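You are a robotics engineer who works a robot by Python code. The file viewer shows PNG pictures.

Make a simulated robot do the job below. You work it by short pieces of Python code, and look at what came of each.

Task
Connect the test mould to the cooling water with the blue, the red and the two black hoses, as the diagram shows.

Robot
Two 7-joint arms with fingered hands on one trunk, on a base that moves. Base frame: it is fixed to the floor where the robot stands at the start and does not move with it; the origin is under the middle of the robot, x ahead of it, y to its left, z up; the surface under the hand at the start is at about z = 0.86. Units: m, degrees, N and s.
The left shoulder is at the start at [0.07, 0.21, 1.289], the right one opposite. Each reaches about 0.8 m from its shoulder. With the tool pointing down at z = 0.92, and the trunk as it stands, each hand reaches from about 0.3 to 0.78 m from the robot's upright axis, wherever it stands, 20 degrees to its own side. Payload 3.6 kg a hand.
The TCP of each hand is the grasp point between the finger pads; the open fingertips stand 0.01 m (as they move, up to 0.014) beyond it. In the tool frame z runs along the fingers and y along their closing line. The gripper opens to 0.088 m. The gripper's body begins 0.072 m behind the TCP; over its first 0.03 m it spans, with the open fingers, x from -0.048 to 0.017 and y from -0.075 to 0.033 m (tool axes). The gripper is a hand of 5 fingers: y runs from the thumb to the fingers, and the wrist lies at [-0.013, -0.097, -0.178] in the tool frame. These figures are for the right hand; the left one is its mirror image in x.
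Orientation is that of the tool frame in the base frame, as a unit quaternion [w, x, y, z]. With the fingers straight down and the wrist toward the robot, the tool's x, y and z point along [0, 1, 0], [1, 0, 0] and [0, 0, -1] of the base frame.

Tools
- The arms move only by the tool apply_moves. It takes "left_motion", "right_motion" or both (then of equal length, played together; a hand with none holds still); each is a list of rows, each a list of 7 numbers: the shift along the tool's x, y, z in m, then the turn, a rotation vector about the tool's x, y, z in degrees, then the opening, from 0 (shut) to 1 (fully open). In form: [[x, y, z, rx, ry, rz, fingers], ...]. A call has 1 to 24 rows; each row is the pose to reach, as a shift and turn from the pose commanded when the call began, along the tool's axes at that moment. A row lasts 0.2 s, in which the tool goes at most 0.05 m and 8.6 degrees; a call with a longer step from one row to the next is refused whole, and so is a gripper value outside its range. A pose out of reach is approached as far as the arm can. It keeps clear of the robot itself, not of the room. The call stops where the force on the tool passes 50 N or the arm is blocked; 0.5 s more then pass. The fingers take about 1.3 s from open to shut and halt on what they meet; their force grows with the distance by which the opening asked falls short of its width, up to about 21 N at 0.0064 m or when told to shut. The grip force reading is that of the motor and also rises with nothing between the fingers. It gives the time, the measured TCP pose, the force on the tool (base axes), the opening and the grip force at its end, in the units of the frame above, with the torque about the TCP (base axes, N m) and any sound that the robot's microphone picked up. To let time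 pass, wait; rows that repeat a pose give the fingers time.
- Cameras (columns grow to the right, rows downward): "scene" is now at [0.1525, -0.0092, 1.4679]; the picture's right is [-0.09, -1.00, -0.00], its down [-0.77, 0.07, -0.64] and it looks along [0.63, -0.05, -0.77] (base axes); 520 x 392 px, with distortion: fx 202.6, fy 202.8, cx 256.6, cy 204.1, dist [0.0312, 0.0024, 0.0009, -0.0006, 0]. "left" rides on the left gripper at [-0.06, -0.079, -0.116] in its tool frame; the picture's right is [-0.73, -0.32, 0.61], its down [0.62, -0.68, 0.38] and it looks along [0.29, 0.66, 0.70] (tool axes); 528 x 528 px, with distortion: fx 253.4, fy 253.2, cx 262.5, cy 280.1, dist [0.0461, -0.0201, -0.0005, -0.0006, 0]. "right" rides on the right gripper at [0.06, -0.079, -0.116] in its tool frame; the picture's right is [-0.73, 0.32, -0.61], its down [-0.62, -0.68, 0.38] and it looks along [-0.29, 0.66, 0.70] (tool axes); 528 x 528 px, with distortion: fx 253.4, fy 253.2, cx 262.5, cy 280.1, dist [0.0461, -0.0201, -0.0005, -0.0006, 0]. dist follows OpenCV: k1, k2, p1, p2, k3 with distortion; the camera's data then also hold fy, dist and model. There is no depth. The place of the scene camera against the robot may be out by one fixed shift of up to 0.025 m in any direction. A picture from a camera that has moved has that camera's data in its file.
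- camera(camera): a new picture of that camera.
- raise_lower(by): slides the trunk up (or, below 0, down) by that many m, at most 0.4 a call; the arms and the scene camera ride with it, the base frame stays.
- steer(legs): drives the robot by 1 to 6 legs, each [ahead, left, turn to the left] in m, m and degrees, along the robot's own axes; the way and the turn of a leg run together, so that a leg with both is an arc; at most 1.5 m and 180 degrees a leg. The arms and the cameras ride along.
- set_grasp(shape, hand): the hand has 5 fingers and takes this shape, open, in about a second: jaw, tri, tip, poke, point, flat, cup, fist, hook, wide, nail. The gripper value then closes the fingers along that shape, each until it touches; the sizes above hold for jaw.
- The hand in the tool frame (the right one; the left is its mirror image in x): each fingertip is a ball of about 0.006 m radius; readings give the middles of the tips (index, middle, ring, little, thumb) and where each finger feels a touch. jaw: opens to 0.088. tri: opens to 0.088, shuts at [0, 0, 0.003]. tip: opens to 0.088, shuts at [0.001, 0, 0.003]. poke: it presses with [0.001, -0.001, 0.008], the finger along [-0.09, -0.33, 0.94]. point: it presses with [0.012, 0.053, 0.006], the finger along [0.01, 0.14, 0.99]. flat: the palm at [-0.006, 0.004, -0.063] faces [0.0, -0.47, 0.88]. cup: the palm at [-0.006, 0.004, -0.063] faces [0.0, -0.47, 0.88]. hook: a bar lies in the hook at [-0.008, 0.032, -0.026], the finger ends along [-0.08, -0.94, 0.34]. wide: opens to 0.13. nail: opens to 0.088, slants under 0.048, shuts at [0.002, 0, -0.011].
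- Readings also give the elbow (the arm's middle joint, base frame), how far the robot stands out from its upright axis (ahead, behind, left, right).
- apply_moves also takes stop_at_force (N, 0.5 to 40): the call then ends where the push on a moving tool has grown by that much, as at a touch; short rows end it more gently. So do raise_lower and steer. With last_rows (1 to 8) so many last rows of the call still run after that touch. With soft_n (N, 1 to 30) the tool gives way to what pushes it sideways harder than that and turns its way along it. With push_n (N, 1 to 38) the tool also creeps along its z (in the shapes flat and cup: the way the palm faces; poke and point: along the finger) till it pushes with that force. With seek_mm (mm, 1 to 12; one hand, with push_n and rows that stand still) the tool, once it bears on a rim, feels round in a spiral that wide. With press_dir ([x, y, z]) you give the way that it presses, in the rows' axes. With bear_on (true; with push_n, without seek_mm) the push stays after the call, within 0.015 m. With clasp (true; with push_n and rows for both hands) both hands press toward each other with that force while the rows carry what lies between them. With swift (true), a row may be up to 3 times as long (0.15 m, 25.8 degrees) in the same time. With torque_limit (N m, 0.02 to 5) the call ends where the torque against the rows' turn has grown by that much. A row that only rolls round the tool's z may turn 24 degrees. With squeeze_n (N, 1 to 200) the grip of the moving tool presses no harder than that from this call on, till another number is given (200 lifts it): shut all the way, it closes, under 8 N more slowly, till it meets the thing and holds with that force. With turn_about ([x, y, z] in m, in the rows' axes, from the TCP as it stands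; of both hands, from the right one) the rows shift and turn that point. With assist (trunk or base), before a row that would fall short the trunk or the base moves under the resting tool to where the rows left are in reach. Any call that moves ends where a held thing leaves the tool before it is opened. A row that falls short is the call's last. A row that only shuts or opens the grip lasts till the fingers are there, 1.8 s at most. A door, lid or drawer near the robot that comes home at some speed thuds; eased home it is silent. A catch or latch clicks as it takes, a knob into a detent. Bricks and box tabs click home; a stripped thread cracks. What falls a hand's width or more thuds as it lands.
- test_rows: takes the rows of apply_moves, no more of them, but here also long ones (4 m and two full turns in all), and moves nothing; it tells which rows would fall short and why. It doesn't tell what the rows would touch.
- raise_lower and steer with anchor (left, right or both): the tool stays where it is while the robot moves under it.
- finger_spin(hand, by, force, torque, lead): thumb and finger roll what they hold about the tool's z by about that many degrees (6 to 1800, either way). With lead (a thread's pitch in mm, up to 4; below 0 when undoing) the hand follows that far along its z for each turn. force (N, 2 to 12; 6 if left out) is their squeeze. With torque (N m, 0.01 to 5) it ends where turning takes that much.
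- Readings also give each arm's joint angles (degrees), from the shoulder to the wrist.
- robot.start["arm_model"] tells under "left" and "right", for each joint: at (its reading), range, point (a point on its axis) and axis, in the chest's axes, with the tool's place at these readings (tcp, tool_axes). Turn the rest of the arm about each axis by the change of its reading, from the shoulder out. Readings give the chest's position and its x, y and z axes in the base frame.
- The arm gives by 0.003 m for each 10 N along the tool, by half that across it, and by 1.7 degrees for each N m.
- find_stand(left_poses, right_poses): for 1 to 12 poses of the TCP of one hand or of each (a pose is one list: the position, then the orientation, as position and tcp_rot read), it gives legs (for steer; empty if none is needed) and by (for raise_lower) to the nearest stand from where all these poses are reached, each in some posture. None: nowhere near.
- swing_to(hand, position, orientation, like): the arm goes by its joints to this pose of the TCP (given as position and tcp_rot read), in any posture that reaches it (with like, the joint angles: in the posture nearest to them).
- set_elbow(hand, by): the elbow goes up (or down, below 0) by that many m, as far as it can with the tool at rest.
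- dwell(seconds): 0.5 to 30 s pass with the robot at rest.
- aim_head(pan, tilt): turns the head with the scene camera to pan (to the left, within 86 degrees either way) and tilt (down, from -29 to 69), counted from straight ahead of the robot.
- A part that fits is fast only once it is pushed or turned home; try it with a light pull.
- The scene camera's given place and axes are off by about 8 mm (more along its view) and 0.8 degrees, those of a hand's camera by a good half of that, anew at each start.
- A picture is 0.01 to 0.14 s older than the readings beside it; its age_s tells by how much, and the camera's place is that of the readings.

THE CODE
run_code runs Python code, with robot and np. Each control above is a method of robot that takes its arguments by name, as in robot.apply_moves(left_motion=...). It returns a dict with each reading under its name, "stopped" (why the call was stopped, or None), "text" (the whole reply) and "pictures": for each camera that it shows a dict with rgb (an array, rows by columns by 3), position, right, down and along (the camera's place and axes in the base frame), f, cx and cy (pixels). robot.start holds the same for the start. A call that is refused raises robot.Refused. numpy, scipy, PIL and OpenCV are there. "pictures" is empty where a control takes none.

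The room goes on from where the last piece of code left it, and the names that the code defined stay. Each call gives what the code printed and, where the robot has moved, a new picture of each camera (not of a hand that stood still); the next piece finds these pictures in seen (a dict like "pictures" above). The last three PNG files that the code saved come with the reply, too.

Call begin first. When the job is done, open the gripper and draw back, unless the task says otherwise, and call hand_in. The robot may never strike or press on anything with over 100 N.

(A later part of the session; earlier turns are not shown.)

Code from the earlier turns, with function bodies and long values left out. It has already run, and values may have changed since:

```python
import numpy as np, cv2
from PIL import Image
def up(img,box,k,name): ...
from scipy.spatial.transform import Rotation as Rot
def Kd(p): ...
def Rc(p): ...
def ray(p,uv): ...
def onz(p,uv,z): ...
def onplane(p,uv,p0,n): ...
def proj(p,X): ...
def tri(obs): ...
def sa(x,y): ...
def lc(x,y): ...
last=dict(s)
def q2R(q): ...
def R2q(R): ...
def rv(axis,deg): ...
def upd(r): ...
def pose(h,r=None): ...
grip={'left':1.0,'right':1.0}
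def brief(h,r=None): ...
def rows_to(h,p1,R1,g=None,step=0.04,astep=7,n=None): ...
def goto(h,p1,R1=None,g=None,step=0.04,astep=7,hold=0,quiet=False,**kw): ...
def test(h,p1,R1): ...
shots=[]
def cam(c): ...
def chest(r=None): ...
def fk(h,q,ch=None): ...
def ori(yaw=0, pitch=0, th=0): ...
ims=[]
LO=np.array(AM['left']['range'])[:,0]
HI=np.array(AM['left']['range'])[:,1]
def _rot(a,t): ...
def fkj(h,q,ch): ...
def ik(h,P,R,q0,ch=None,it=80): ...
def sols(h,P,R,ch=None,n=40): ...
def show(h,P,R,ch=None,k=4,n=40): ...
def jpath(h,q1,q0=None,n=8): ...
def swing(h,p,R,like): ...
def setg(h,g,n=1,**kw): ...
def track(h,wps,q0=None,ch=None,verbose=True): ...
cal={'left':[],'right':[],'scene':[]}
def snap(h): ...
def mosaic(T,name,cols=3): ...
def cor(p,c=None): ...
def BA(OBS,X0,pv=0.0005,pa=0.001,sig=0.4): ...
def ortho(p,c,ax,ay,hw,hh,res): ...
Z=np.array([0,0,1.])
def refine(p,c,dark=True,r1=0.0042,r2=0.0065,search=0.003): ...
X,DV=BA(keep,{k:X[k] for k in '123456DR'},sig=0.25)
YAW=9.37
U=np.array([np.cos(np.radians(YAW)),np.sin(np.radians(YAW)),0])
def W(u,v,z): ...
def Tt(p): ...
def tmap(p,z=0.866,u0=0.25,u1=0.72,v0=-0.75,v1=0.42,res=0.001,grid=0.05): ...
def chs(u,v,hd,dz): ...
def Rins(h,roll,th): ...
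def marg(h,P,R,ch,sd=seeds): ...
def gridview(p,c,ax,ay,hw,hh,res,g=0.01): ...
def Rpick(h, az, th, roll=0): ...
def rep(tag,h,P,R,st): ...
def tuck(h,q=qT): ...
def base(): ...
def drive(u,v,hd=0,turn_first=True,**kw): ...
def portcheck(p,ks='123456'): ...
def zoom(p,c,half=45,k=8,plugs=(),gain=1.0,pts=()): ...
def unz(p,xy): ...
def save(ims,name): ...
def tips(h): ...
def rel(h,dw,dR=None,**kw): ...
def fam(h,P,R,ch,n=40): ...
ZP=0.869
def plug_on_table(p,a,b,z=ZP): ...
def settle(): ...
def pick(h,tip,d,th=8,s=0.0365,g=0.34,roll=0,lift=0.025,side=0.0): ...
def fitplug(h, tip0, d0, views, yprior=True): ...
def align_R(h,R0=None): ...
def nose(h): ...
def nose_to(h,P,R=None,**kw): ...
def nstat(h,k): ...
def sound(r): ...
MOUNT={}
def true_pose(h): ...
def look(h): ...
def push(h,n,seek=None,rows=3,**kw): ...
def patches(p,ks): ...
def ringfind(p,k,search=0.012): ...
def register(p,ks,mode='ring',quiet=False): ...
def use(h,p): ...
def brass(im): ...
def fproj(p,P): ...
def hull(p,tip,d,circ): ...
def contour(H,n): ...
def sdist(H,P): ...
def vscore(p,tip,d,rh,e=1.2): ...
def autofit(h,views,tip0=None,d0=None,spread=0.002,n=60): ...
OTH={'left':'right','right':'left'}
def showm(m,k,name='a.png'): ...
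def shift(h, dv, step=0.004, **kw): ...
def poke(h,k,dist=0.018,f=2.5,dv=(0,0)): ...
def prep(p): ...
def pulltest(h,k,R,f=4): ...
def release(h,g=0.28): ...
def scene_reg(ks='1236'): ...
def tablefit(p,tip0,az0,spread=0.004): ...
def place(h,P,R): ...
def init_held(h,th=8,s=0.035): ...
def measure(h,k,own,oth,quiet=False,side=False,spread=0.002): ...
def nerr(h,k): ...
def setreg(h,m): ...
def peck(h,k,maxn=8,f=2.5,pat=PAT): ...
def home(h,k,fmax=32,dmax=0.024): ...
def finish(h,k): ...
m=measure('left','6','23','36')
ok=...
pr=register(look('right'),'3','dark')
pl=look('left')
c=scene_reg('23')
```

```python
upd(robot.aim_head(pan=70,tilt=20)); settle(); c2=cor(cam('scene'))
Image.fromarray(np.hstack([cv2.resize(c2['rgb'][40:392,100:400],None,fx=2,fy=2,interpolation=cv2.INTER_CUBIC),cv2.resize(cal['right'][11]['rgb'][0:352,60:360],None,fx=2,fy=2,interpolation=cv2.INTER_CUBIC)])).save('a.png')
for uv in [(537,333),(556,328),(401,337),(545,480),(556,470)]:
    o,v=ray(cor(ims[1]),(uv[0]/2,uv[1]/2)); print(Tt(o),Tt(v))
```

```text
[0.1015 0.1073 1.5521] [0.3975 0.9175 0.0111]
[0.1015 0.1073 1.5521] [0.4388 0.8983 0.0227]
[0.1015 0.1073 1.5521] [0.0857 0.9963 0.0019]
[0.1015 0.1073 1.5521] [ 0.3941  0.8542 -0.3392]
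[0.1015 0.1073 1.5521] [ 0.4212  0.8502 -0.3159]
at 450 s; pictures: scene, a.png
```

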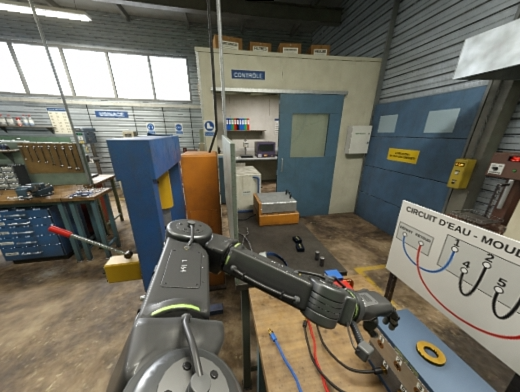

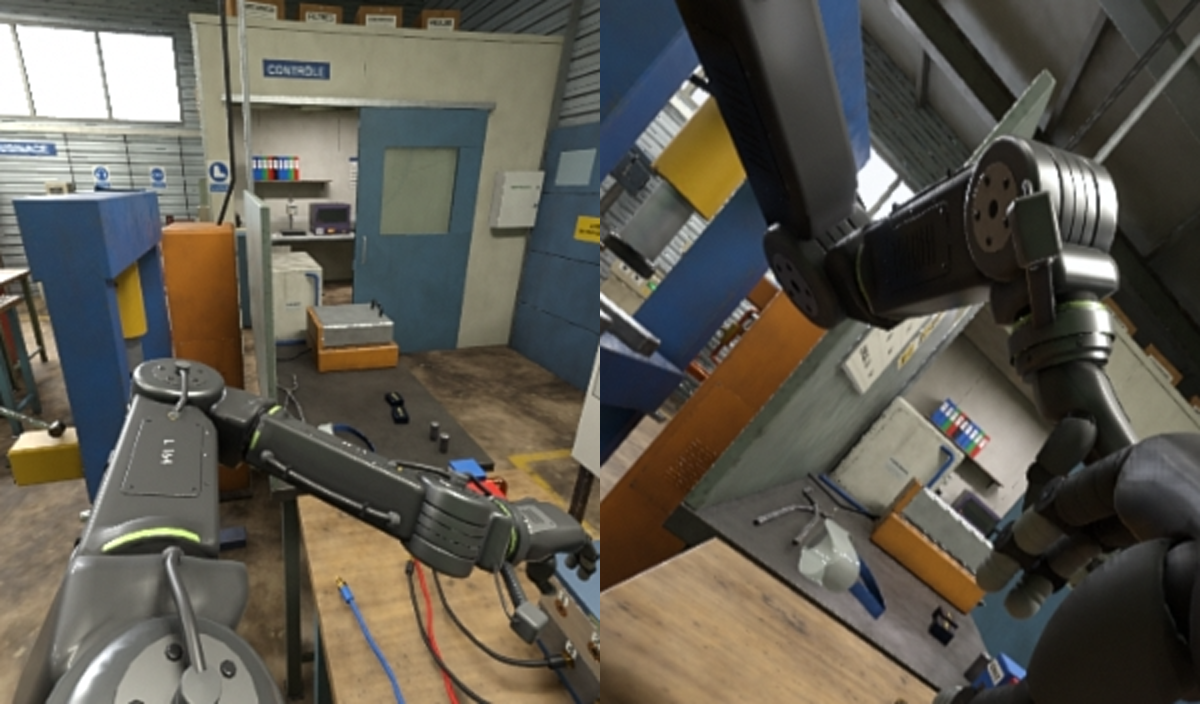

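```python
x,e=tri([(cor(ims[1]),(278,164)),(c2,(100+269/2,40+207/2)),(cor(cal['right'][11]),(60+(1055-600)/2,80/2))]); print(Tt(x),e)
print('foot',Tt(onz(cor(cal['right'][11]),(60+(692-600)/2,510/2),0.88)))
for st in [(0.12,-0.05,10,0.08),(0.12,-0.05,25,0.08),(0.12,0.02,10,0.08),(0.12,-0.12,30,0.08)]:
    print(st)
    for tag,P,R in [('A',W(0.585,0.235,0.871),Rpick('right',70,7)),('B',W(0.50,0.14,0.871),Rpick('right',62,7)),('red',W(0.51,0.31,0.871),Rpick('right',105,7)),('2',W(0.627,-0.105,0.9765),Rins('right',50,7)),('D',W(0.627,0.27,0.93),Rins('right',50,7))]:
        print('  ',tag,fam('right',P,R,chs(*st),25))
```

```text
[0.2575 0.4256 1.5576] [0.0026, 0.0029, 0.0019]
foot [0.27  0.347 0.88 ]
(0.12, -0.05, 10, 0.08)
   A {}
   B {'neg': (0, [9, -23, -46, 61, -46, -79, 96], [0.26, -0.1, 1.1]), 'pos': (0, [65, -23, -134, 61, -128, 77, -29], [0.43, -0.07, 1.23])}
   red {}
   2 {'pos': (14, [92, 39, -133, 100, -100, 35, -10], [0.5, -0.37, 1.36]), 'neg': (12, [45, 46, -69, 100, 60, -69, 155], [0.43, -0.41, 1.21])}
   D {}
(0.12, -0.05, 25, 0.08)
   A {'neg': (3, [59, -20, -122, 31, 50, -65, 128], [0.43, 0.0, 1.21]), 'pos': (0, [49, -17, -88, 31, -164, 71, -62], [0.41, -0.01, 1.18])}
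   B {'pos': (6, [74, -13, -141, 76, -119, 74, -12], [0.48, -0.01, 1.27]), 'neg': (0, [77, -17, -147, 76, 66, -69, 170], [0.47, 0.0, 1.28])}
   red {'pos': (2, [53, -21, -109, 36, -153, 54, -75], [0.41, 0.0, 1.2]), 'neg': (1, [57, -22, -119, 36, 36, -52, 109], [0.41, 0.01, 1.21])}
   2 {'neg': (10, [12, 59, -35, 111, 56, -71, 156], [0.43, -0.42, 1.21]), 'pos': (0, [3, 48, -18, 111, -130, 81, -32], [0.4, -0.4, 1.16])}
   D {'pos': (18, [55, -5, -73, 41, -128, 62, -14], [0.48, -0.06, 1.2]), 'neg': (1, [65, -4, -99, 42, 75, -53, 171], [0.5, -0.05, 1.24])}
(0.12, 0.02, 10, 0.08)
   A {'pos': (3, [49, -20, -99, 38, -161, 70, -63], [0.4, -0.01, 1.18])}
   B {'pos': (6, [-3, -17, -37, 80, 129, 75, -96], [0.21, -0.07, 1.08]), 'neg': (2, [0, -14, -42, 80, -47, -79, 87], [0.23, -0.08, 1.08])}
   red {'neg': (3, [40, -20, -89, 47, 3, -58, 88], [0.38, -0.02, 1.16]), 'pos': (0, [47, -21, -104, 46, -164, 56, -83], [0.4, -0.01, 1.18])}
   2 {'pos': (26, [60, 58, -89, 101, -109, 55, -29], [0.42, -0.39, 1.28]), 'neg': (17, [44, 56, -69, 101, 66, -64, 147], [0.4, -0.39, 1.24])}
   D {'neg': (0, [78, -22, -147, 39, 131, -37, 156], [0.46, -0.0, 1.29]), 'pos': (0, [78, -22, -147, 39, -49, 37, -24], [0.46, -0.0, 1.29])}
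(0.12, -0.12, 30, 0.08)
   A {}
   B {'pos': (4, [68, -14, -133, 61, -120, 77, -22], [0.46, -0.05, 1.24]), 'neg': (0, [65, -12, -126, 61, 53, -81, 156], [0.47, -0.06, 1.23])}
   red {}
   2 {'pos': (11, [22, 59, -46, 112, -126, 70, -13], [0.48, -0.44, 1.21]), 'neg': (3, [11, 51, -31, 112, 49, -78, 161], [0.45, -0.43, 1.17])}
   D {}
at 450 s; pictures: none, as the robot has not moved
```

```python
def relb(p):
    x,y,hd=last['robot x, y, heading']; return rv(Z,-hd)@(np.array(p)-[x,y,0])
for q in [(-15,20,-20,135,0,-10,70),(-25,20,-15,138,0,-10,70),(-5,20,-25,132,0,-10,70)]:
    p,T,pts,_=fkj('left',q,chest()); print(q,'tcp',relb(p),'elb',relb(pts[3]),'wr',relb(pts[5]))
qS=np.array([-20,20,-18,135,10,-20,70.]); jpath('left',qS,n=5)
tuck('left',qS); print(relb(last['left_elbow']),last['stands out'])
r=upd(robot.set_elbow(hand='left',by=-0.15)); brief('left'); print(relb(last['left_elbow']),last['stands out'],r['text'].split('\n')[-3:])
```

```text
(-15, 20, -20, 135, 0, -10, 70) tcp [0.4199 0.0496 1.2068] elb [0.0187 0.3072 1.0784] wr [0.2621 0.1706 1.1663]
(-25, 20, -15, 138, 0, -10, 70) tcp [0.3982 0.0787 1.1777] elb [-0.0296  0.3096  1.0916] wr [0.2297 0.1891 1.154 ]
(-5, 20, -25, 132, 0, -10, 70) tcp [0.4368 0.0199 1.238 ] elb [0.0686 0.3049 1.0736] wr [0.2923 0.1516 1.1835]
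  tcp [ 0.54 -0.05  1.18] elb [0.11 0.01 1.36] wr [ 0.38 -0.09  1.3 ]
  tcp [ 0.58 -0.2   1.14] elb [0.18 0.01 1.29] wr [ 0.42 -0.16  1.26]
  tcp [ 0.59 -0.32  1.14] elb [ 0.2  -0.04  1.2 ] wr [ 0.42 -0.22  1.22]
  tcp [ 0.58 -0.36  1.16] elb [ 0.16 -0.12  1.12] wr [ 0.41 -0.26  1.19]
  tcp [ 0.57 -0.32  1.15] elb [ 0.09 -0.23  1.08] wr [ 0.37 -0.26  1.15]
left p [ 0.5683 -0.325   1.148 ] F [-0.8, 0.1, -0.9] T [-0.01, -0.04, 0.0] w 0.0243 gf 0.0 q [-3.5, 45.9, -41.6, 135.6, -45.6, -31.3, 141.7] stop None
 elbow [0.1347, -0.0974, 1.14]
[0.0772 0.4156 1.14  ] [0.448, 0.267, 0.492, 0.548]
left p [ 0.5681 -0.3249  1.1481] F [-1.0, -0.3, 0.9] T [0.01, -0.01, -0.01] w 0.0243 gf 0.0 q [-21.2, 18.5, -16.5, 135.7, 14.7, -20.5, 64.5] stop None
[-0.0103  0.2977  1.0838] [0.448, 0.267, 0.365, 0.549] ['chest axes: [[0.944, 0.3301, -0.0012], [-0.3301, 0.944, 0.0005], [0.0013, 0.0, 1.0]]', 'head pan, tilt: [70.0, 20.1]', 'stops so far: 1']
at 455 s; pictures: scene, left
```

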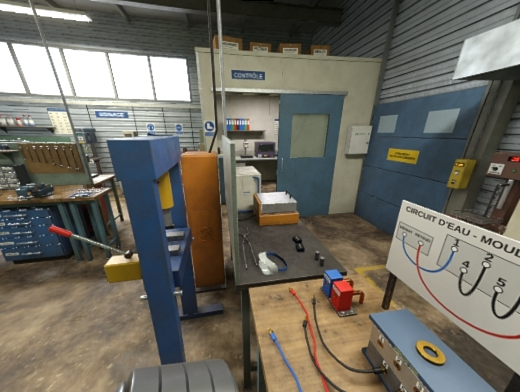

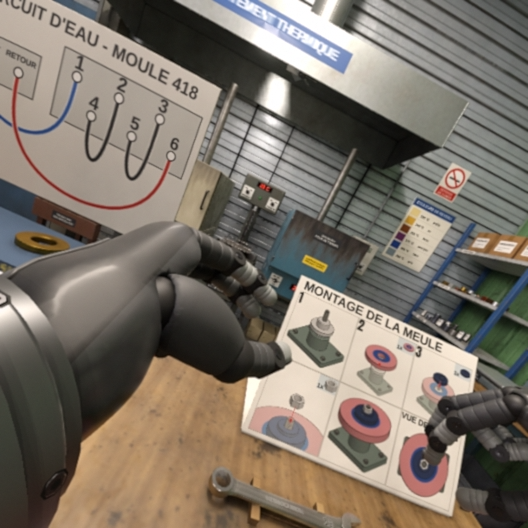

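```python
for st in [(0.16,-0.03,30,0.04),(0.16,-0.03,40,0.04),(0.16,-0.03,40,-0.02)]:
    print(st)
    for tag,P,R in [('A',W(0.585,0.235,0.871),Rpick('right',70,7)),('B',W(0.50,0.14,0.871),Rpick('right',62,7)),('red',W(0.51,0.31,0.871),Rpick('right',105,7)),('D',W(0.627,0.27,0.93),Rins('right',55,7)),('R',W(0.627,0.195,0.93),Rins('right',55,7))]:
        print('  ',tag,fam('right',P,R,chs(*st),30))
for q in [(10,22,-28,138,0,0,70),(20,22,-28,135,0,0,70)]:
    p,T,pts,_=fkj('left',q,chest()); print(q,'tcp',relb(p),'elb',relb(pts[3]),'wr',relb(pts[5]),'cam',relb(p+T@MOUNT['left'][0]))
```

```text
(0.16, -0.03, 30, 0.04)
   A {'pos': (7, [81, -13, -140, 69, -113, 68, -26], [0.53, 0.04, 1.26]), 'neg': (0, [15, -21, -27, 69, -47, -81, 86], [0.35, -0.02, 1.06])}
   B {'pos': (0, [81, -8, -139, 96, -118, 81, 1], [0.55, 0.02, 1.26])}
   red {'neg': (10, [64, -8, -115, 69, 31, -71, 121], [0.52, 0.01, 1.19]), 'pos': (5, [23, -12, -55, 69, 159, 74, -103], [0.39, -0.04, 1.06])}
   D {'pos': (21, [62, 17, -90, 78, -123, 60, 12], [0.58, -0.1, 1.19]), 'neg': (0, [95, -1, -147, 78, 97, -21, -155], [0.58, -0.0, 1.33])}
   R {'pos': (24, [64, 31, -96, 94, -124, 57, 17], [0.6, -0.17, 1.2]), 'neg': (11, [66, 31, -99, 94, 57, -55, -161], [0.61, -0.17, 1.21])}
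(0.16, -0.03, 40, 0.04)
   A {'pos': (7, [80, 2, -135, 80, -121, 74, -20], [0.57, 0.05, 1.26]), 'neg': (0, [86, -6, -147, 80, 70, -65, 165], [0.55, 0.08, 1.29])}
   B {'neg': (1, [86, -5, -146, 103, 66, -76, -168], [0.55, 0.08, 1.28]), 'pos': (1, [83, 0, -142, 103, -118, 80, 10], [0.56, 0.06, 1.27])}
   red {'neg': (12, [75, -1, -128, 80, 40, -69, 138], [0.55, 0.06, 1.23]), 'pos': (5, [83, -10, -142, 80, -130, 60, -32], [0.53, 0.09, 1.27])}
   D {'pos': (28, [69, 31, -102, 89, -121, 53, 25], [0.63, -0.08, 1.23]), 'neg': (6, [51, 31, -76, 89, 49, -66, -166], [0.6, -0.11, 1.16])}
   R {'pos': (27, [81, 40, -120, 103, -124, 43, 36], [0.65, -0.13, 1.28]), 'neg': (23, [74, 43, -111, 103, 55, -48, -149], [0.64, -0.14, 1.25])}
(0.16, -0.03, 40, -0.02)
   A {'pos': (8, [92, 1, -138, 90, -112, 73, -17], [0.57, 0.06, 1.26]), 'neg': (0, [86, 7, -129, 90, 60, -81, 159], [0.59, 0.04, 1.23])}
   B {'neg': (0, [93, 0, -140, 113, 69, -81, -169], [0.57, 0.06, 1.26]), 'pos': (0, [93, 0, -140, 113, -111, 81, 11], [0.57, 0.06, 1.26])}
   red {'pos': (8, [84, 1, -126, 90, -135, 73, -42], [0.57, 0.06, 1.22]), 'neg': (2, [76, 5, -116, 90, 38, -79, 131], [0.57, 0.04, 1.18])}
   D {'pos': (25, [79, 33, -104, 96, -115, 56, 27], [0.64, -0.09, 1.21]), 'neg': (23, [93, 28, -124, 97, 73, -43, -146], [0.64, -0.06, 1.27])}
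   R {'neg': (25, [86, 45, -116, 111, 62, -50, -147], [0.65, -0.15, 1.24]), 'pos': (2, [40, 42, -57, 111, -132, 79, 11], [0.6, -0.19, 1.09])}
(10, 22, -28, 138, 0, 0, 70) tcp [0.3876 0.0029 1.3835] elb [0.1432 0.3118 1.0864] wr [0.3058 0.1435 1.2622] cam [0.2696 0.0766 1.3212]
(20, 22, -28, 135, 0, 0, 70) tcp [0.4016 0.0022 1.4251] elb [0.1908 0.3117 1.1039] wr [0.333  0.1435 1.2965] cam [0.291  0.0746 1.3491]
at 455 s; pictures: none, as the robot has not moved
```

```python
import itertools
sdn=[[30,0,-70,70,-10,-65,85],[60,-5,-115,60,35,-60,120]]
def scan(h,P,R,us=(-0.04,0.02,0.08,0.14),vs=(-0.08,-0.02),hds=(0,12,24,36),dzs=(0.1,),sd=sdn,top=3):
    out=[]
    for st in itertools.product(us,vs,hds,dzs):
        best=(-99,None)
        for q0 in sd:
            q=np.array(q0,float); ch=chs(*st)
            for it in range(4):
                q2,pts=ik(h,P,R,q,ch,40)
                if q2 is None: break
                m=np.min(np.minimum(q2-LO,HI-q2))
                if m>best[0] and q2[5]<0: best=(m,q2)
                mg=np.minimum(q2-LO,HI-q2); q=q2+np.where(q2-LO<HI-q2,1,-1)*np.clip(25-mg,0,25)
        if best[1] is not None: out.append((round(best[0]),st,np.round(best[1]).astype(int).tolist()))
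    out.sort(key=lambda x:-x[0])
    for o in out[:top]: print('   ',o)
for tag,P,az in [('A',W(0.585,0.235,0.871),70),('B',W(0.50,0.14,0.871),62),('red',W(0.51,0.31,0.871),105),('B2',W(0.43,0.10,0.871),95),('A2',W(0.44,0.19,0.871),110)]:
    print(tag); scan('right',P,Rpick('right',az,8,5))
```

```text
A
    (24, (0.02, -0.02, 36, 0.1), [59, 4, -108, 35, 46, -57, 120])
    (16, (0.08, -0.02, 36, 0.1), [62, 7, -114, 54, 44, -65, 135])
    (13, (0.14, -0.08, 36, 0.1), [58, -7, -111, 41, 43, -68, 133])
B
    (17, (-0.04, -0.02, 24, 0.1), [61, 5, -114, 53, 43, -64, 133])
    (16, (-0.04, -0.08, 36, 0.1), [62, 11, -113, 53, 46, -65, 137])
    (15, (-0.04, -0.02, 36, 0.1), [64, 22, -117, 70, 42, -66, 145])
red
    (24, (0.08, -0.02, 36, 0.1), [61, 1, -115, 56, 36, -52, 115])
    (23, (0.02, -0.02, 36, 0.1), [61, 0, -114, 42, 43, -43, 103])
    (21, (0.14, -0.02, 36, 0.1), [60, -1, -117, 63, 32, -60, 123])
B2
    (27, (-0.04, -0.02, 12, 0.1), [63, 7, -120, 73, 27, -52, 117])
    (25, (-0.04, -0.08, 24, 0.1), [63, 12, -119, 74, 29, -56, 123])
    (25, (-0.04, -0.02, 24, 0.1), [65, 21, -122, 85, 23, -56, 127])
A2
    (28, (-0.04, -0.08, 36, 0.1), [64, 14, -119, 66, 33, -45, 113])
    (27, (-0.04, -0.02, 24, 0.1), [64, 9, -120, 67, 31, -43, 108])
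    (27, (0.02, -0.08, 36, 0.1), [64, 13, -120, 75, 27, -54, 122])
at 455 s; pictures: none, as the robot has not moved
```

```python
upd(robot.raise_lower(by=float(1.39-last['chest position'][2])))
qS=np.array([8,22,-28,137,0,-5,70.]); p,T,pts,_=fkj('left',qS,chest()); u_,_,vt=np.linalg.svd(T)
goto('left',p,u_@vt); 
r=upd(robot.set_elbow(hand='left',by=-0.05)); brief('left'); print(relb(last['left_elbow']),relb(last['right_elbow']),last['stands out'])
EDGE=W(0.2575,0.425,0)
def clear(h='left'):
    p,T,pts,_=fkj(h,last[h+'_joint angles'],chest()); chain=[pts[1],pts[3],pts[5],p]; dm=9
    for a,b in list(zip(chain[:-1],chain[1:]))+[(pts[5],p+T@MOUNT[h][0])]:
        for t_ in np.linspace(0,1,12):
            x=Tt(a+(b-a)*t_); dm=min(dm,np.hypot(x[0]-0.2575,max(0,0.425-x[1])))
    print('axis to partition',round(dm,3),'elbow',Tt(pts[3])); return dm
drive(0.02,-0.54,10); drive(0.02,-0.2,10); clear()
```

```text
left p [ 0.5819 -0.3794  1.3792] F [0.0, -0.4, -0.6] T [-0.03, -0.01, 0.0] w 0.0243 gf 0.1 q [7.1, 20.9, -27.1, 138.0, 13.5, -5.7, 56.1] stop None
left p [ 0.582  -0.3797  1.3791] F [-0.2, 0.3, 0.3] T [-0.03, 0.03, -0.01] w 0.0243 gf 0.1 q [2.7, 12.1, -21.5, 137.8, 63.6, -12.5, 2.2] stop None
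[0.1116 0.2643 1.0883] [ 0.1699 -0.4861  1.2969] [0.441, 0.267, 0.327, 0.549]
base [ 0.0158 -0.5373 10.03  ] None elbows [ 0.0808 -0.2612  1.0872] [ 0.2699 -0.9878  1.2971]
base [ 0.0198 -0.2094  9.63  ] None elbows [0.087  0.0698 1.088 ] [ 0.2735 -0.6605  1.2992]
axis to partition 0.387 elbow [0.0886 0.0754 1.0886]
at 463 s; pictures: scene, right, left
```

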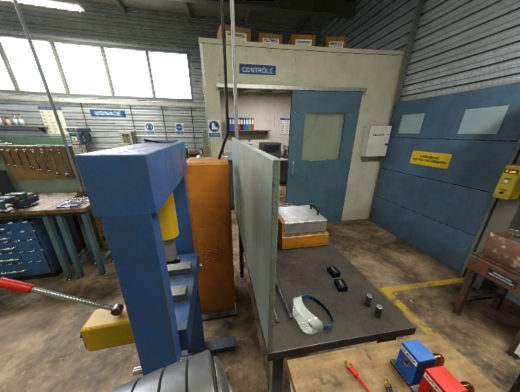

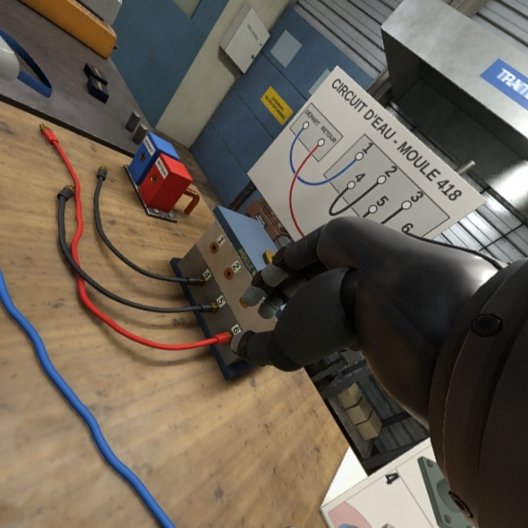

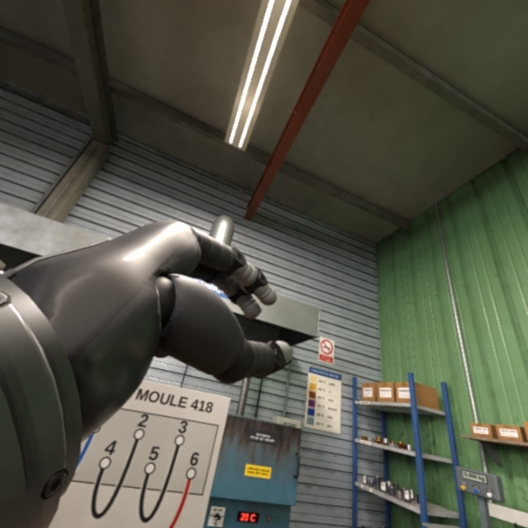

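```python
c3=cor(cam('scene'))
for n,a,b in [('press top R',(150,145),(126,182)),('press top L',(107,140),(74,156)),('knob',(128,254),(117,310)),('handle',(72,235),(30,288)),('pump',(104,262),(79,334))]:
    x,e=tri([(c2,a),(c3,b)]); print(n,Tt(x),e)
```

```text
press top R [0.0251 0.1436 1.5758] [0.0095, 0.0095]
press top L [-0.1907  0.4475  1.5689] [0.0023, 0.0023]
knob [-0.2786  0.5827  1.0144] [0.0001, 0.0001]
handle [-0.5004  0.6041  1.1372] [0.0053, 0.0053]
pump [-0.3263  0.4747  1.0515] [0.0004, 0.0004]
at 463 s; pictures: none, as the robot has not moved
```

```python
drive(0.03,-0.025,35,turn_first=False); clear(); upd(robot.aim_head(pan=-20,tilt=55))
wps=[(W(0.52,0.15,1.02),Rpick('right',90,8,10)),(W(0.575,0.21,0.915),Rpick('right',72,8,5))]
track('right',wps)
for p,R in wps: r=goto('right',p,R,g=0.3)
clear(); p=look('right'); p=register(p,'DR','dark')
tip,d=tablefit(p,W(0.595,0.268,ZP),70,0.007)
save([zoom(p,tip-d*0.02,45,4,[(tip,d)]),tmap(p,u0=0.42,u1=0.68,v0=0.05,v1=0.40,res=0.0006)],'a.png')
```

```text
base [ 0.0345 -0.0258 34.83  ] None elbows [-0.0217  0.2588  1.0928] [ 0.4538 -0.3244  1.2979]
axis to partition 0.164 elbow [-0.0256  0.2577  1.0917]
  no ik [0.489 0.233 1.02 ]
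right p [0.4885 0.233  1.0206] F [0.8, 0.1, 0.6] T [0.01, 0.01, -0.04] w 0.0245 gf 0.0 q [63.1, 39.9, -90.4, 106.9, 36.4, -80.9, 112.5] stop None
right p [0.5353 0.3009 0.9138] F [-0.2, 0.0, -0.8] T [0.0, 0.02, -0.02] w 0.0245 gf 0.1 q [61.9, 16.7, -101.9, 65.4, 36.8, -70.3, 126.7] stop None
axis to partition 0.164 elbow [-0.0256  0.2575  1.0888]
reg right [-0.4 -0.2  0.1] res px [-0.1  0.1  0.1 -0.1]
table plug [0.5914 0.2692 0.869 ] az 67.3 score 0.34
at 474 s; pictures: scene, right, left, a.png
```

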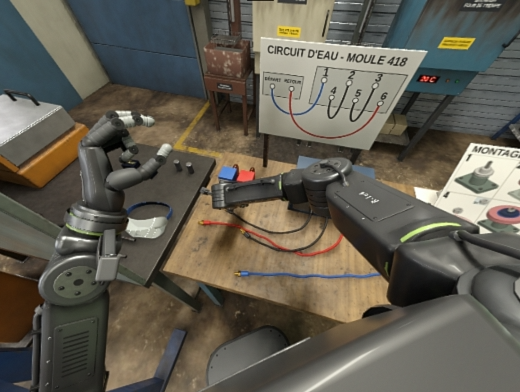

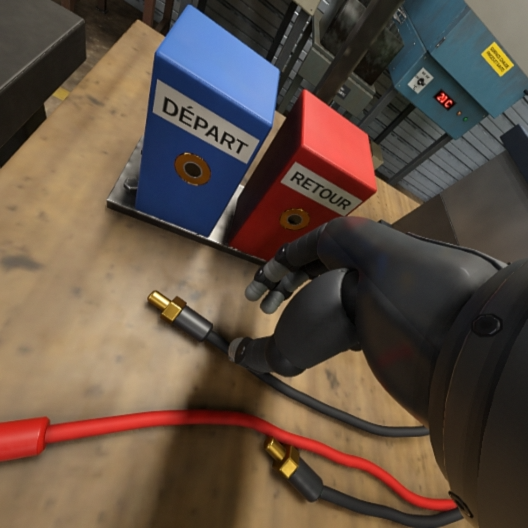

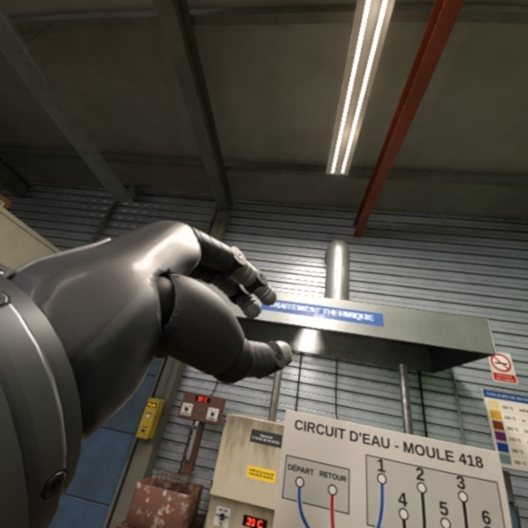

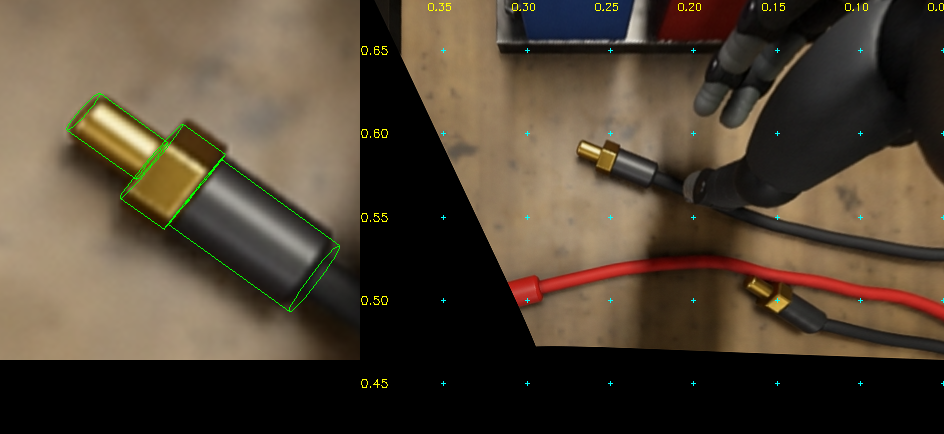

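```python
ok=pick('right',tip+Rpick('right',67,8)[:,1]*0.0006,d,s=0.0355,th=7,g=0.3)
if ok: setg('right',0,3,squeeze_n=16)
w1=[(W(0.56,0.18,0.92),Rpick('right',55,10,20)),(W(0.55,0.09,0.95),Rpick('right',38,10,38))]
w2=[(W(0.55,0.0,0.97),Rpick('right',20,10,48)),(W(0.57,-0.105,0.977),Rpick('right',0,10,52)),(W(0.63,-0.105,0.977),Rpick('right',0,8,52))]
q=track('right',w1)
for st in [(0.08,-0.05,10,0.1),(0.05,-0.03,10,0.1),(0.08,-0.03,0,0.1)]:
    print(st); track('right',w1[-1:]+w2,q,chs(*st))
```

```text
!! err 0.0035 0.4 None
  !! err 0.0087 0.2 stopped in row 10 (right hand): the force on the tool changed by as much as was asked; the commanded pose now lies on the row's line, as far along as the tool got
[[0.5971 0.2366 0.8672]
 [0.5913 0.223  0.866 ]
 [0.5582 0.2444 0.8673]] [None, [-0.0109, 0.0167, 0.0101], None, None, None]
right p [0.5309 0.3265 0.8708] F [1.1, -0.3, 3.4] T [0.0, -0.03, 0.01] w 0.0101 gf 8.5 q [55.8, 0.7, -101.7, 38.1, 33.5, -66.0, 126.0] stop None
[[0.5902 0.2389 0.8674]
 [0.5854 0.2255 0.8668]
 [0.565  0.2413 0.8681]] [[0.0078, 0.0061, 0.0036], [-0.0096, 0.0101, 0.0053], None, None, [-0.0004, -0.0094, 0.0029]]
right p [0.5301 0.3267 0.8941] F [1.0, 0.2, 0.1] T [0.0, -0.01, -0.02] w 0.0097 gf 7.7 q [58.4, 5.1, -100.6, 48.2, 33.4, -71.5, 127.4] stop None
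[[0.0075, 0.011, 0.0044], [-0.0066, 0.0117, 0.0032], [-0.0207, -0.0034, -0.0546], [-0.0307, -0.0033, -0.0593], [0.0002, -0.0132, 0.0027]] [[0.0067, 0.0075, 0.0032], [-0.0072, 0.0079, 0.0021], None, None, [0.0004, -0.0092, 0.0033]]
   [ 58.  26. -91.  73.  45. -72. 134.] m9 elb [ 0.48 -0.02  1.24] wr [0.48 0.24 1.12]
   [ 51.  49. -82.  94.  57. -65. 143.] m16 elb [ 0.51 -0.15  1.25] wr [0.52 0.13 1.15]
(0.08, -0.05, 10, 0.1)
   [ 56.  10. -87.  74.  54. -72. 135.] m9 elb [ 0.47 -0.15  1.22] wr [0.52 0.13 1.15]
   [ 51.  31. -80.  94.  56. -68. 149.] m13 elb [ 0.47 -0.27  1.22] wr [0.54 0.01 1.16]
   [ 45.  48. -74. 103.  56. -61. 161.] m11 elb [ 0.44 -0.36  1.24] wr [ 0.55 -0.09  1.16]
   [ 50.  42. -74.  87.  66. -62. 148.] m19 elb [ 0.46 -0.32  1.24] wr [ 0.61 -0.08  1.16]
(0.05, -0.03, 10, 0.1)
   [ 57.  12. -85.  70.  57. -70. 129.] m11 elb [ 0.44 -0.14  1.23] wr [0.52 0.13 1.15]
   [ 52.  32. -79.  89.  60. -67. 142.] m14 elb [ 0.44 -0.26  1.23] wr [0.54 0.01 1.16]
   [ 46.  49. -73.  97.  61. -60. 154.] m18 elb [ 0.42 -0.34  1.24] wr [ 0.55 -0.09  1.16]
   [ 52.  41. -72.  79.  70. -61. 140.] m20 elb [ 0.44 -0.3   1.24] wr [ 0.61 -0.08  1.16]
(0.08, -0.03, 0, 0.1)
   [ 57.   0. -88.  65.  55. -71. 127.] m10 elb [ 0.43 -0.14  1.22] wr [0.52 0.13 1.15]
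   [ 53.  21. -82.  86.  58. -69. 141.] m12 elb [ 0.43 -0.26  1.21] wr [0.54 0.01 1.16]
   [ 49.  38. -76.  95.  58. -64. 153.] m17 elb [ 0.41 -0.34  1.22] wr [ 0.55 -0.09  1.16]
   [ 54.  30. -75.  77.  67. -64. 140.] m17 elb [ 0.43 -0.3   1.23] wr [ 0.61 -0.08  1.16]
at 485 s; pictures: scene, right
```

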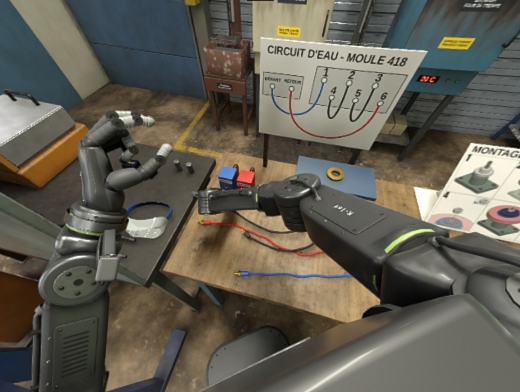

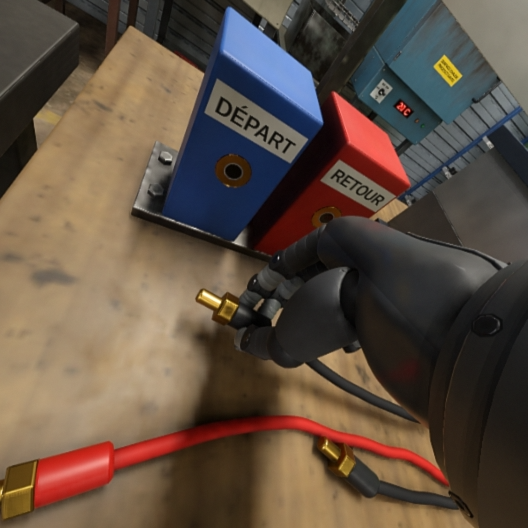

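```python
def carry(h,wps):
    for p,R in wps:
        r=goto(h,p,R,step=0.02,astep=6)
        if r['stopped']: return False
    print(r.get(h+'_touch')); return True
if carry('right',w1):
    r=drive(0.055,-0.045,10,anchor='right'); brief('right'); clear()
    if not r['stopped']: carry('right',w2[:2])
upd(robot.aim_head(pan=-10,tilt=55))
```

```text
right p [0.5222 0.268  0.9213] F [0.2, 0.3, -0.2] T [0.01, 0.0, -0.01] w 0.0077 gf 16.0 q [58.1, 26.0, -91.4, 74.7, 45.3, -72.6, 135.7] stop None
right p [0.53   0.1773 0.9509] F [-0.7, -0.3, -0.4] T [0.01, 0.01, -0.02] w 0.0074 gf 16.7 q [51.0, 49.0, -81.7, 95.1, 56.1, -65.5, 143.9] stop None
[[0.0078, 0.0064, 0.0049], [-0.0076, 0.0078, 0.003], None, None, [0.001, -0.0087, 0.0026]]
base [ 0.0567 -0.0408 10.63  ] None elbows [0.1171 0.2376 1.0878] [ 0.4217 -0.2184  1.2274]
right p [0.5295 0.1786 0.9488] F [0.2, 0.1, -0.4] T [-0.01, -0.04, -0.01] w 0.0075 gf 16.4 q [57.7, 11.4, -86.7, 70.8, 56.4, -70.0, 131.1] stop None
axis to partition 0.226 elbow [0.117  0.236  1.0884]
right p [0.5435 0.0888 0.9697] F [0.0, 0.2, -0.5] T [-0.02, -0.02, -0.01] w 0.0075 gf 15.9 q [52.4, 32.3, -80.0, 90.9, 59.0, -66.5, 145.4] stop None
right p [ 0.5781 -0.0113  0.9771] F [-0.1, 0.7, -0.3] T [0.03, 0.01, -0.01] w 0.0078 gf 16.2 q [46.3, 48.7, -74.3, 99.6, 58.9, -60.6, 158.3] stop None
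[[0.008, 0.0069, 0.004], [-0.0061, 0.0072, 0.003], None, None, [0.001, -0.0096, 0.003]]
at 498 s; pictures: scene, right, left
```

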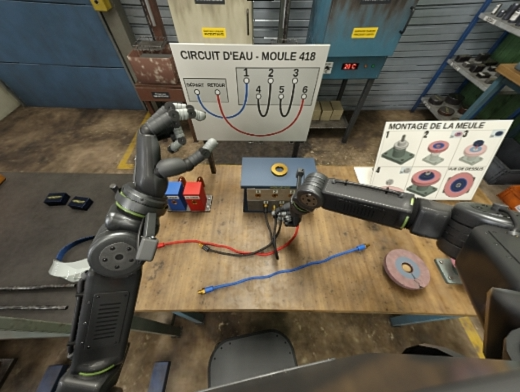

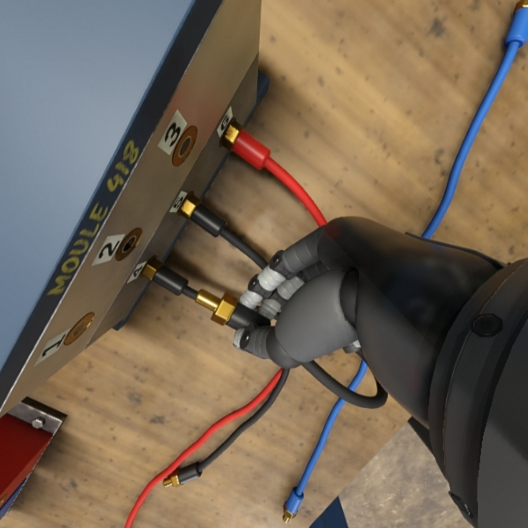

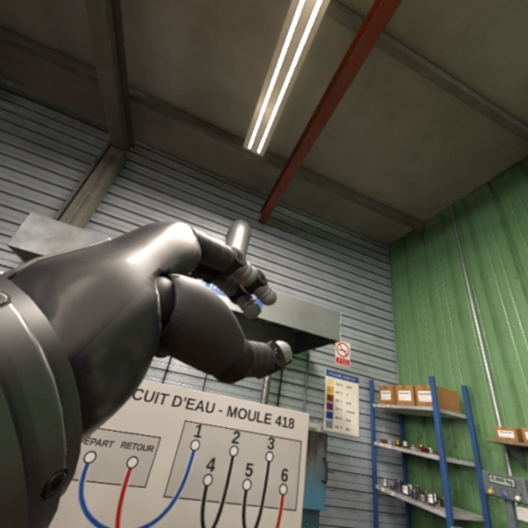

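```python
def edist(h,q,ch=None):
    p,T,pts,_=fkj(h,q,ch or chest()); chain=[pts[1],pts[3],pts[5],p]; dm=9
    for a,b in list(zip(chain[:-1],chain[1:]))+[(pts[5],p+T@MOUNT[h][0])]:
        for t_ in np.linspace(0,1,12):
            x=Tt(a+(b-a)*t_); dm=min(dm,np.hypot(max(0,x[0]-0.27,0.245-x[0]),max(0,0.42-x[1])),np.hypot(max(0,x[0]+0.03),max(0,0.44-x[1])))
    return dm,Tt(pts[3])
def interp(p0,R0,p1,R1,ds=0.06,da=14):
    w=Rot.from_matrix(R0.T@R1).as_rotvec(); n=int(max(1,np.ceil(np.linalg.norm(p1-p0)/ds),np.ceil(np.degrees(np.linalg.norm(w))/da)))
    return [(p0+(p1-p0)*i/n,R0@Rot.from_rotvec(w*i/n).as_matrix()) for i in range(1,n+1)]
def sim(h,wps):
    q=np.array(last[h+'_joint angles']); p0,R0=pose(h)
    for p1,R1 in wps:
        for p,R in interp(p0,R0,p1,R1):
            q2,_=ik(h,p,R,q)
            if q2 is None: print('  no ik',Tt(p)); continue
            q=q2; dm,el=edist(h,q); print('  ',np.round(q),'clear %.3f'%dm,np.round(el,2))
        p0,R0=p1,R1
def careful(h,wps,minc=0.115):
    for p1,R1 in wps:
        for p,R in interp(*pose(h),p1,R1):
            r=upd(robot.apply_moves(**{h+'_motion':rows_to(h,p,R,step=0.03,astep=7)}))
            dm,el=edist(h,last[h+'_joint angles'])
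            if r['stopped']: print('STOP',r['stopped']); return False
            if dm<minc+0.02:
                upd(robot.set_elbow(hand=h,by=-0.04)); dm,el=edist(h,last[h+'_joint angles']); print('  lowered elbow',round(dm,3),el)
                if dm<minc: print('too near'); return False
    brief(h); print('  clear',round(dm,3),el); return True
print(Tt(pose('left')[0]))
wo=[(W(0.52,0.07,1.22),ori(YAW-35,60,0)),(W(0.575,0.02,1.0),ori(YAW-50,35,0))]
sim('left',wo)
```

```text
[0.4551 0.0349 1.3783]
   [  4.  20. -22. 135.  63. -12.  -2.] clear 0.181 [0.12 0.28 1.1 ]
   [  5.  25. -23. 132.  60. -13.  -7.] clear 0.159 [0.12 0.31 1.11]
   [  6.  27. -24. 129.  55. -17. -11.] clear 0.151 [0.12 0.32 1.12]
   [  6.  27. -24. 126.  47. -21. -15.] clear 0.150 [0.12 0.32 1.12]
   [ 12.  31. -33. 118.  53. -17. -19.] clear 0.128 [0.14 0.33 1.13]
   [ 20.  33. -45. 108.  61. -14. -24.] clear 0.104 [0.17 0.35 1.14]
   [ 31.  34. -60.  97.  76.  -9. -34.] clear 0.078 [0.21 0.35 1.17]
   [ 34.  27. -64.  83.  98. -14. -57.] clear 0.095 [0.23 0.33 1.16]
at 498 s; pictures: none, as the robot has not moved
```

```python
grip['left']=0.2
ok=careful('left',wo[:1],0.125) and careful('left',wo[1:],0.125)
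print(ok,last['stands out'])
```

```text
left p [0.5004 0.1549 1.2207] F [0.4, -0.5, 0.3] T [0.01, -0.03, -0.01] w 0.0178 gf 0.0 q [5.5, 28.1, -24.4, 127.5, 46.3, -20.1, -13.4] stop None
  clear 0.148 [0.1141 0.3204 1.1174]
  lowered elbow 0.189 [0.1135 0.2553 1.0909]
left p [0.5648 0.1132 1.0008] F [0.1, 0.0, -0.4] T [0.01, 0.02, -0.01] w 0.0178 gf 0.0 q [17.2, 13.2, -32.1, 84.2, 74.9, -36.4, -59.7] stop None
  clear 0.177 [0.1876 0.253  1.1079]
True [0.563, 0.267, 0.337, 0.496]
at 508 s; pictures: scene, left
```

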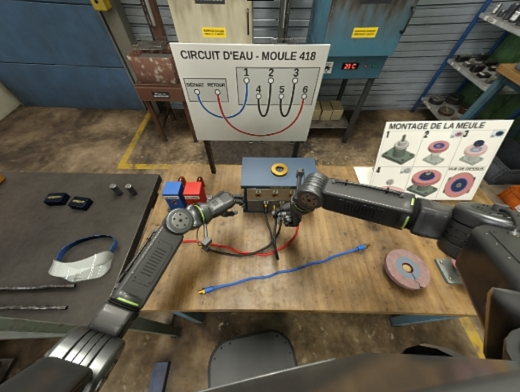

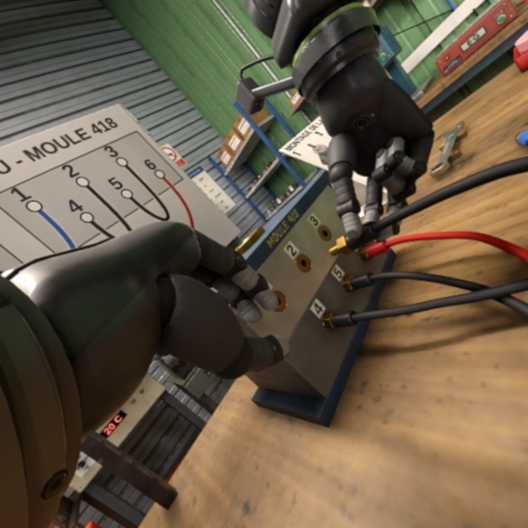

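```python
init_held('right',s=0.0355)
nose_to('right',X['2']-U*0.032,R=pose('right')[1],step=0.01,quiet=True)
m=measure('right','2','13','2',spread=0.003)
nose_to('right',X['2']-U*0.028,step=0.005,quiet=True)
m=measure('right','2','13','2'); setreg('right',m); showm(m,'2'); brief('right')
```

```text
reg right [ 0.3 -1.2 -0.1] res px [ 0. -0.  0. -0.]
reg left [-0.6 -0.9  0.1] res px [ 0.1 -0.1]
fit [np.float64(0.37), np.float64(0.21)] tip tool [35.7 -3.4 11.2] dir tool [ 0.97  -0.043  0.239]
nose-port mm [-32.1   4.5   0.2] dir [ 0.9971  0.0752 -0.009 ] F [0.5 0.2 0.3] w 0.008 stop None
reg right [-0.2  0.1  0.2] res px [-0.  0.  0. -0.]
reg left [-0.6 -0.9  0.1] res px [ 0.1 -0.1]
fit [np.float64(0.36), np.float64(0.22)] tip tool [35.8 -3.6 11.5] dir tool [ 0.967 -0.054  0.247]
nose-port mm [-27.6   0.6  -0.1] dir [0.9998 0.018  0.0014] F [-0.  -0.8 -1.1] w 0.008 stop None
right p [ 0.5949 -0.0106  0.9765] F [0.1, -0.8, -1.1] T [-0.02, 0.0, 0.0] w 0.008 gf 15.6 q [46.5, 47.5, -73.2, 97.1, 58.1, -60.8, 160.8] stop None
at 510 s; pictures: scene, right, a.png
```

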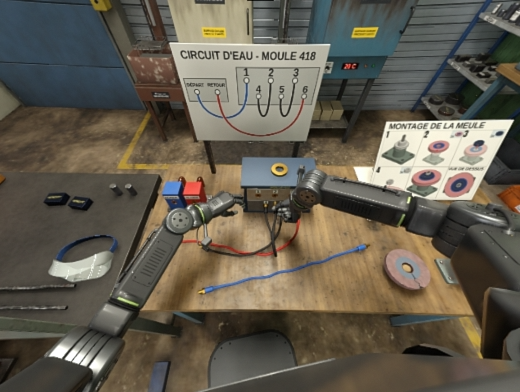

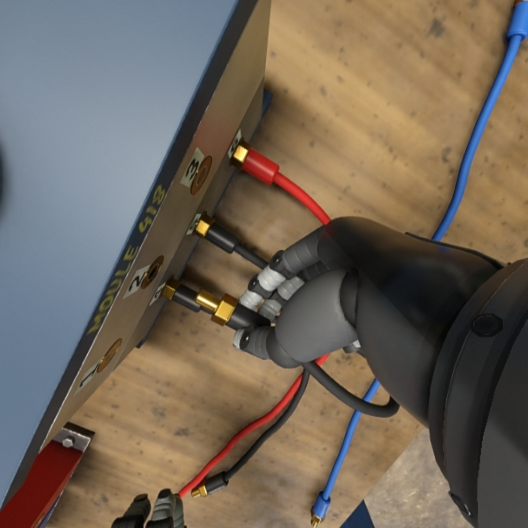

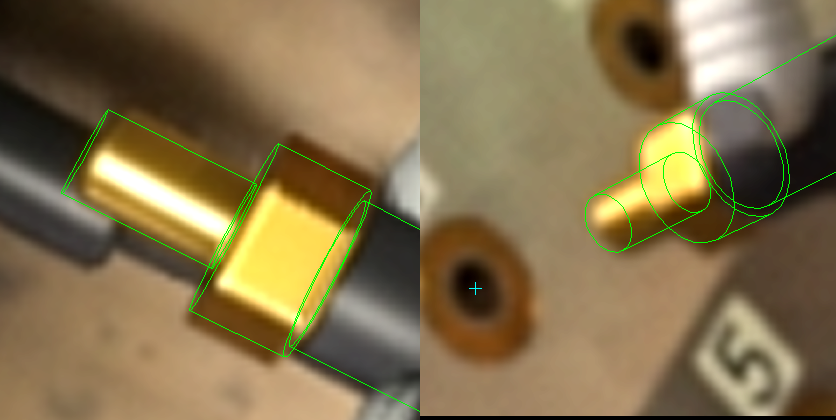

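```python
def insert(h,k,reg):
    ok=peck(h,k,6)
    if ok:
        ok=home(h,k)
        if ok: finish(h,k)
    print(ok); po=look(OTH[h])
    if reg: po=register(po,reg,'dark')
    save([zoom(po,X[k]-U*0.012,25,8,[(X[k]+U*0.014,U)] if ok else [],1.5,pts=[] if ok else [X[k]])],'a.png'); return ok
ok=insert('right','2','')
```

```text
near [-2.3 -0.   2.4]
peck [0. 0.] -> [ 5.1 -0.   0.1] F [-2.3  0.4  0.2] True
   on [ 5.9 -0.6 -1.6] F [-3.6  0.3  0.1] True
  push [ 5.9  0.1 -0.3] F [-6.3 -0.2 -0.2] w 0.0072 gf 20.9 [] 
  push [ 8.  -1.1 -1.4] F [-5.4  0.1  1.8] w 0.0072 gf 21.2 [] 
  push [ 8.4 -0.8 -1.5] F [-9.9  0.1  2.1] w 0.0074 gf 20.9 [] 
  push [10.   0.6 -0.2] F [-11.3  -1.1   2.2] w 0.0075 gf 21.1 [] 
  push [10.6 -0.1 -0.8] F [-14.3  -0.7   1.8] w 0.0075 gf 21.0 [] 
  push [11.9  0.5 -0.1] F [-17.1  -0.7   2.4] w 0.0075 gf 21.0 [] 
  push [14.7 -0.4 -0.6] F [-13.6  -1.7   3.2] w 0.0082 gf 21.6 [] 
  push [14.7 -0.6 -0.7] F [-17.2  -1.3   3.2] w 0.0072 gf 21.1 [] 
  push [16.7 -0.8 -1.3] F [-19.9  -2.2   1.5] w 0.0072 gf 20.7 [] 
  push [17.  -1.  -1.3] F [-20.2  -1.5   2.4] w 0.0072 gf 21.0 [] 
  push [18.  -2.6 -0.4] F [-23.5  -2.4   2. ] w 0.0072 gf 21.2 [] 
  push [22.3 -3.2 -0.7] F [-18.5  -5.2   4. ] w 0.0069 gf 21.4 [] 
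  push [22.6 -3.7 -0.5] F [-19.1  -4.2   4.5] w 0.007 gf 21.5 [] 
  push [26.  -4.2 -0.6] F [-21.9  -4.1   4.3] w 0.0069 gf 20.4 [] 
False
at 531 s; pictures: scene, right, left, a.png
```

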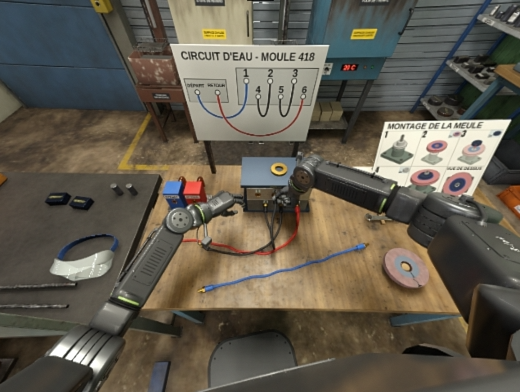

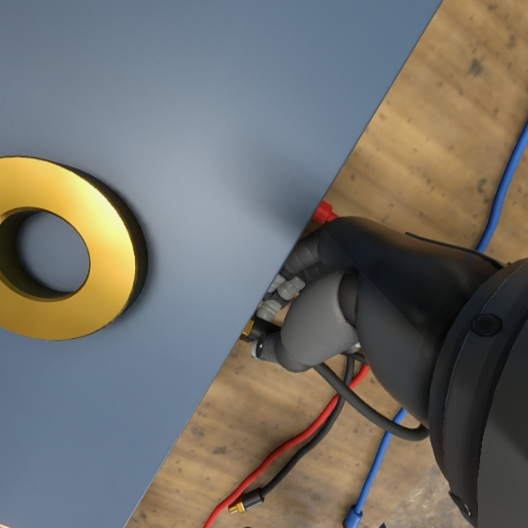

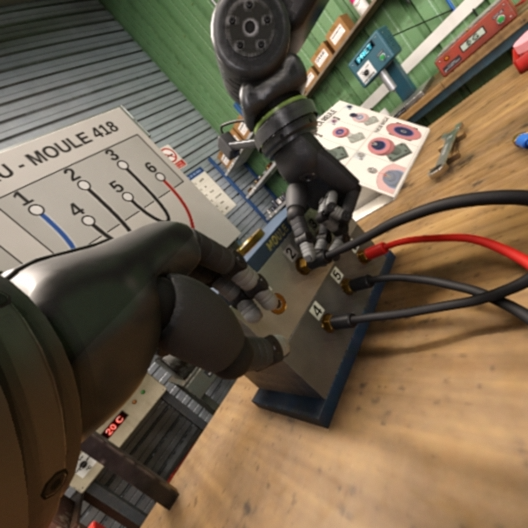

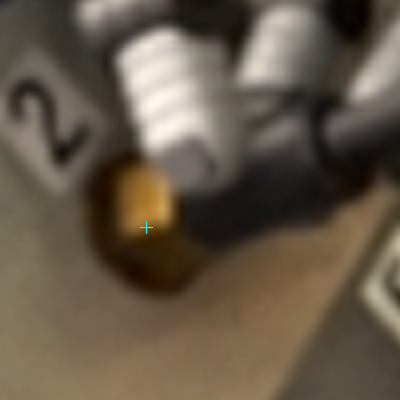

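```python
HEARD=[]
_cam=cam
def cam(c):
    r=robot.camera(camera=c); HEARD.extend(sound(r)); p=dict(r['pictures'][c]); p['cam']=c
    if c!='scene': p['tool']=pose(c)
    shots.append(p); p['id']=len(shots)-1
    return p
p0=look('left')
for i in range(14):
    F=Tt(last['right_force'])[0]
    r=shift('right',[-0.003 if F<-8 else -0.0015,0.0003,0],step=0.001); F=Tt(r['right_force']); e=nerr('right','2'); print(np.round(F,1),np.round(e*1000,1),sound(r))
    if F[0]>6 or e[0]<0.012: break
p1=look('left')
shift('right',[0.002,0,0]); release('right'); shift('right',[-0.025,0,0.01],step=0.01)
p2=look('left'); pr=true_pose('right'); pr=register(pr,'13')
save([zoom(p,X['2']-U*0.012,22,8,[],1.5) for p in (p0,p1,p2)]+[zoom(pr,X['2']-U*0.015,35,6,[(X['2']+U*0.014,U)],1.3)],'a.png'); print(HEARD)
```

```text
[-16.5  -5.1   4.6] [25.6 -4.3 -0.5] []
[-13.3  -5.9   4.4] [24.6 -2.2  1. ] []
[-7.7 -5.6  5.4] [23.8 -2.6  0.4] []
[-4.5 -6.2  4.4] [22.5 -2.3  0.3] []
[-0.7 -4.9  5.1] [22.2 -2.2  0.5] []
[ 3.6 -5.6  4. ] [22.1 -3.8 -0. ] []
[ 5.8 -5.   4.4] [22.  -3.7  0.1] []
[ 7.2 -5.6  4.2] [21.7 -3.7  0.2] []
released None []
reg right [-0.9  0.7 -0.2] res px [ 0.1  0.  -0.   0. ]
[]
at 547 s; pictures: scene, right, left, a.png
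```

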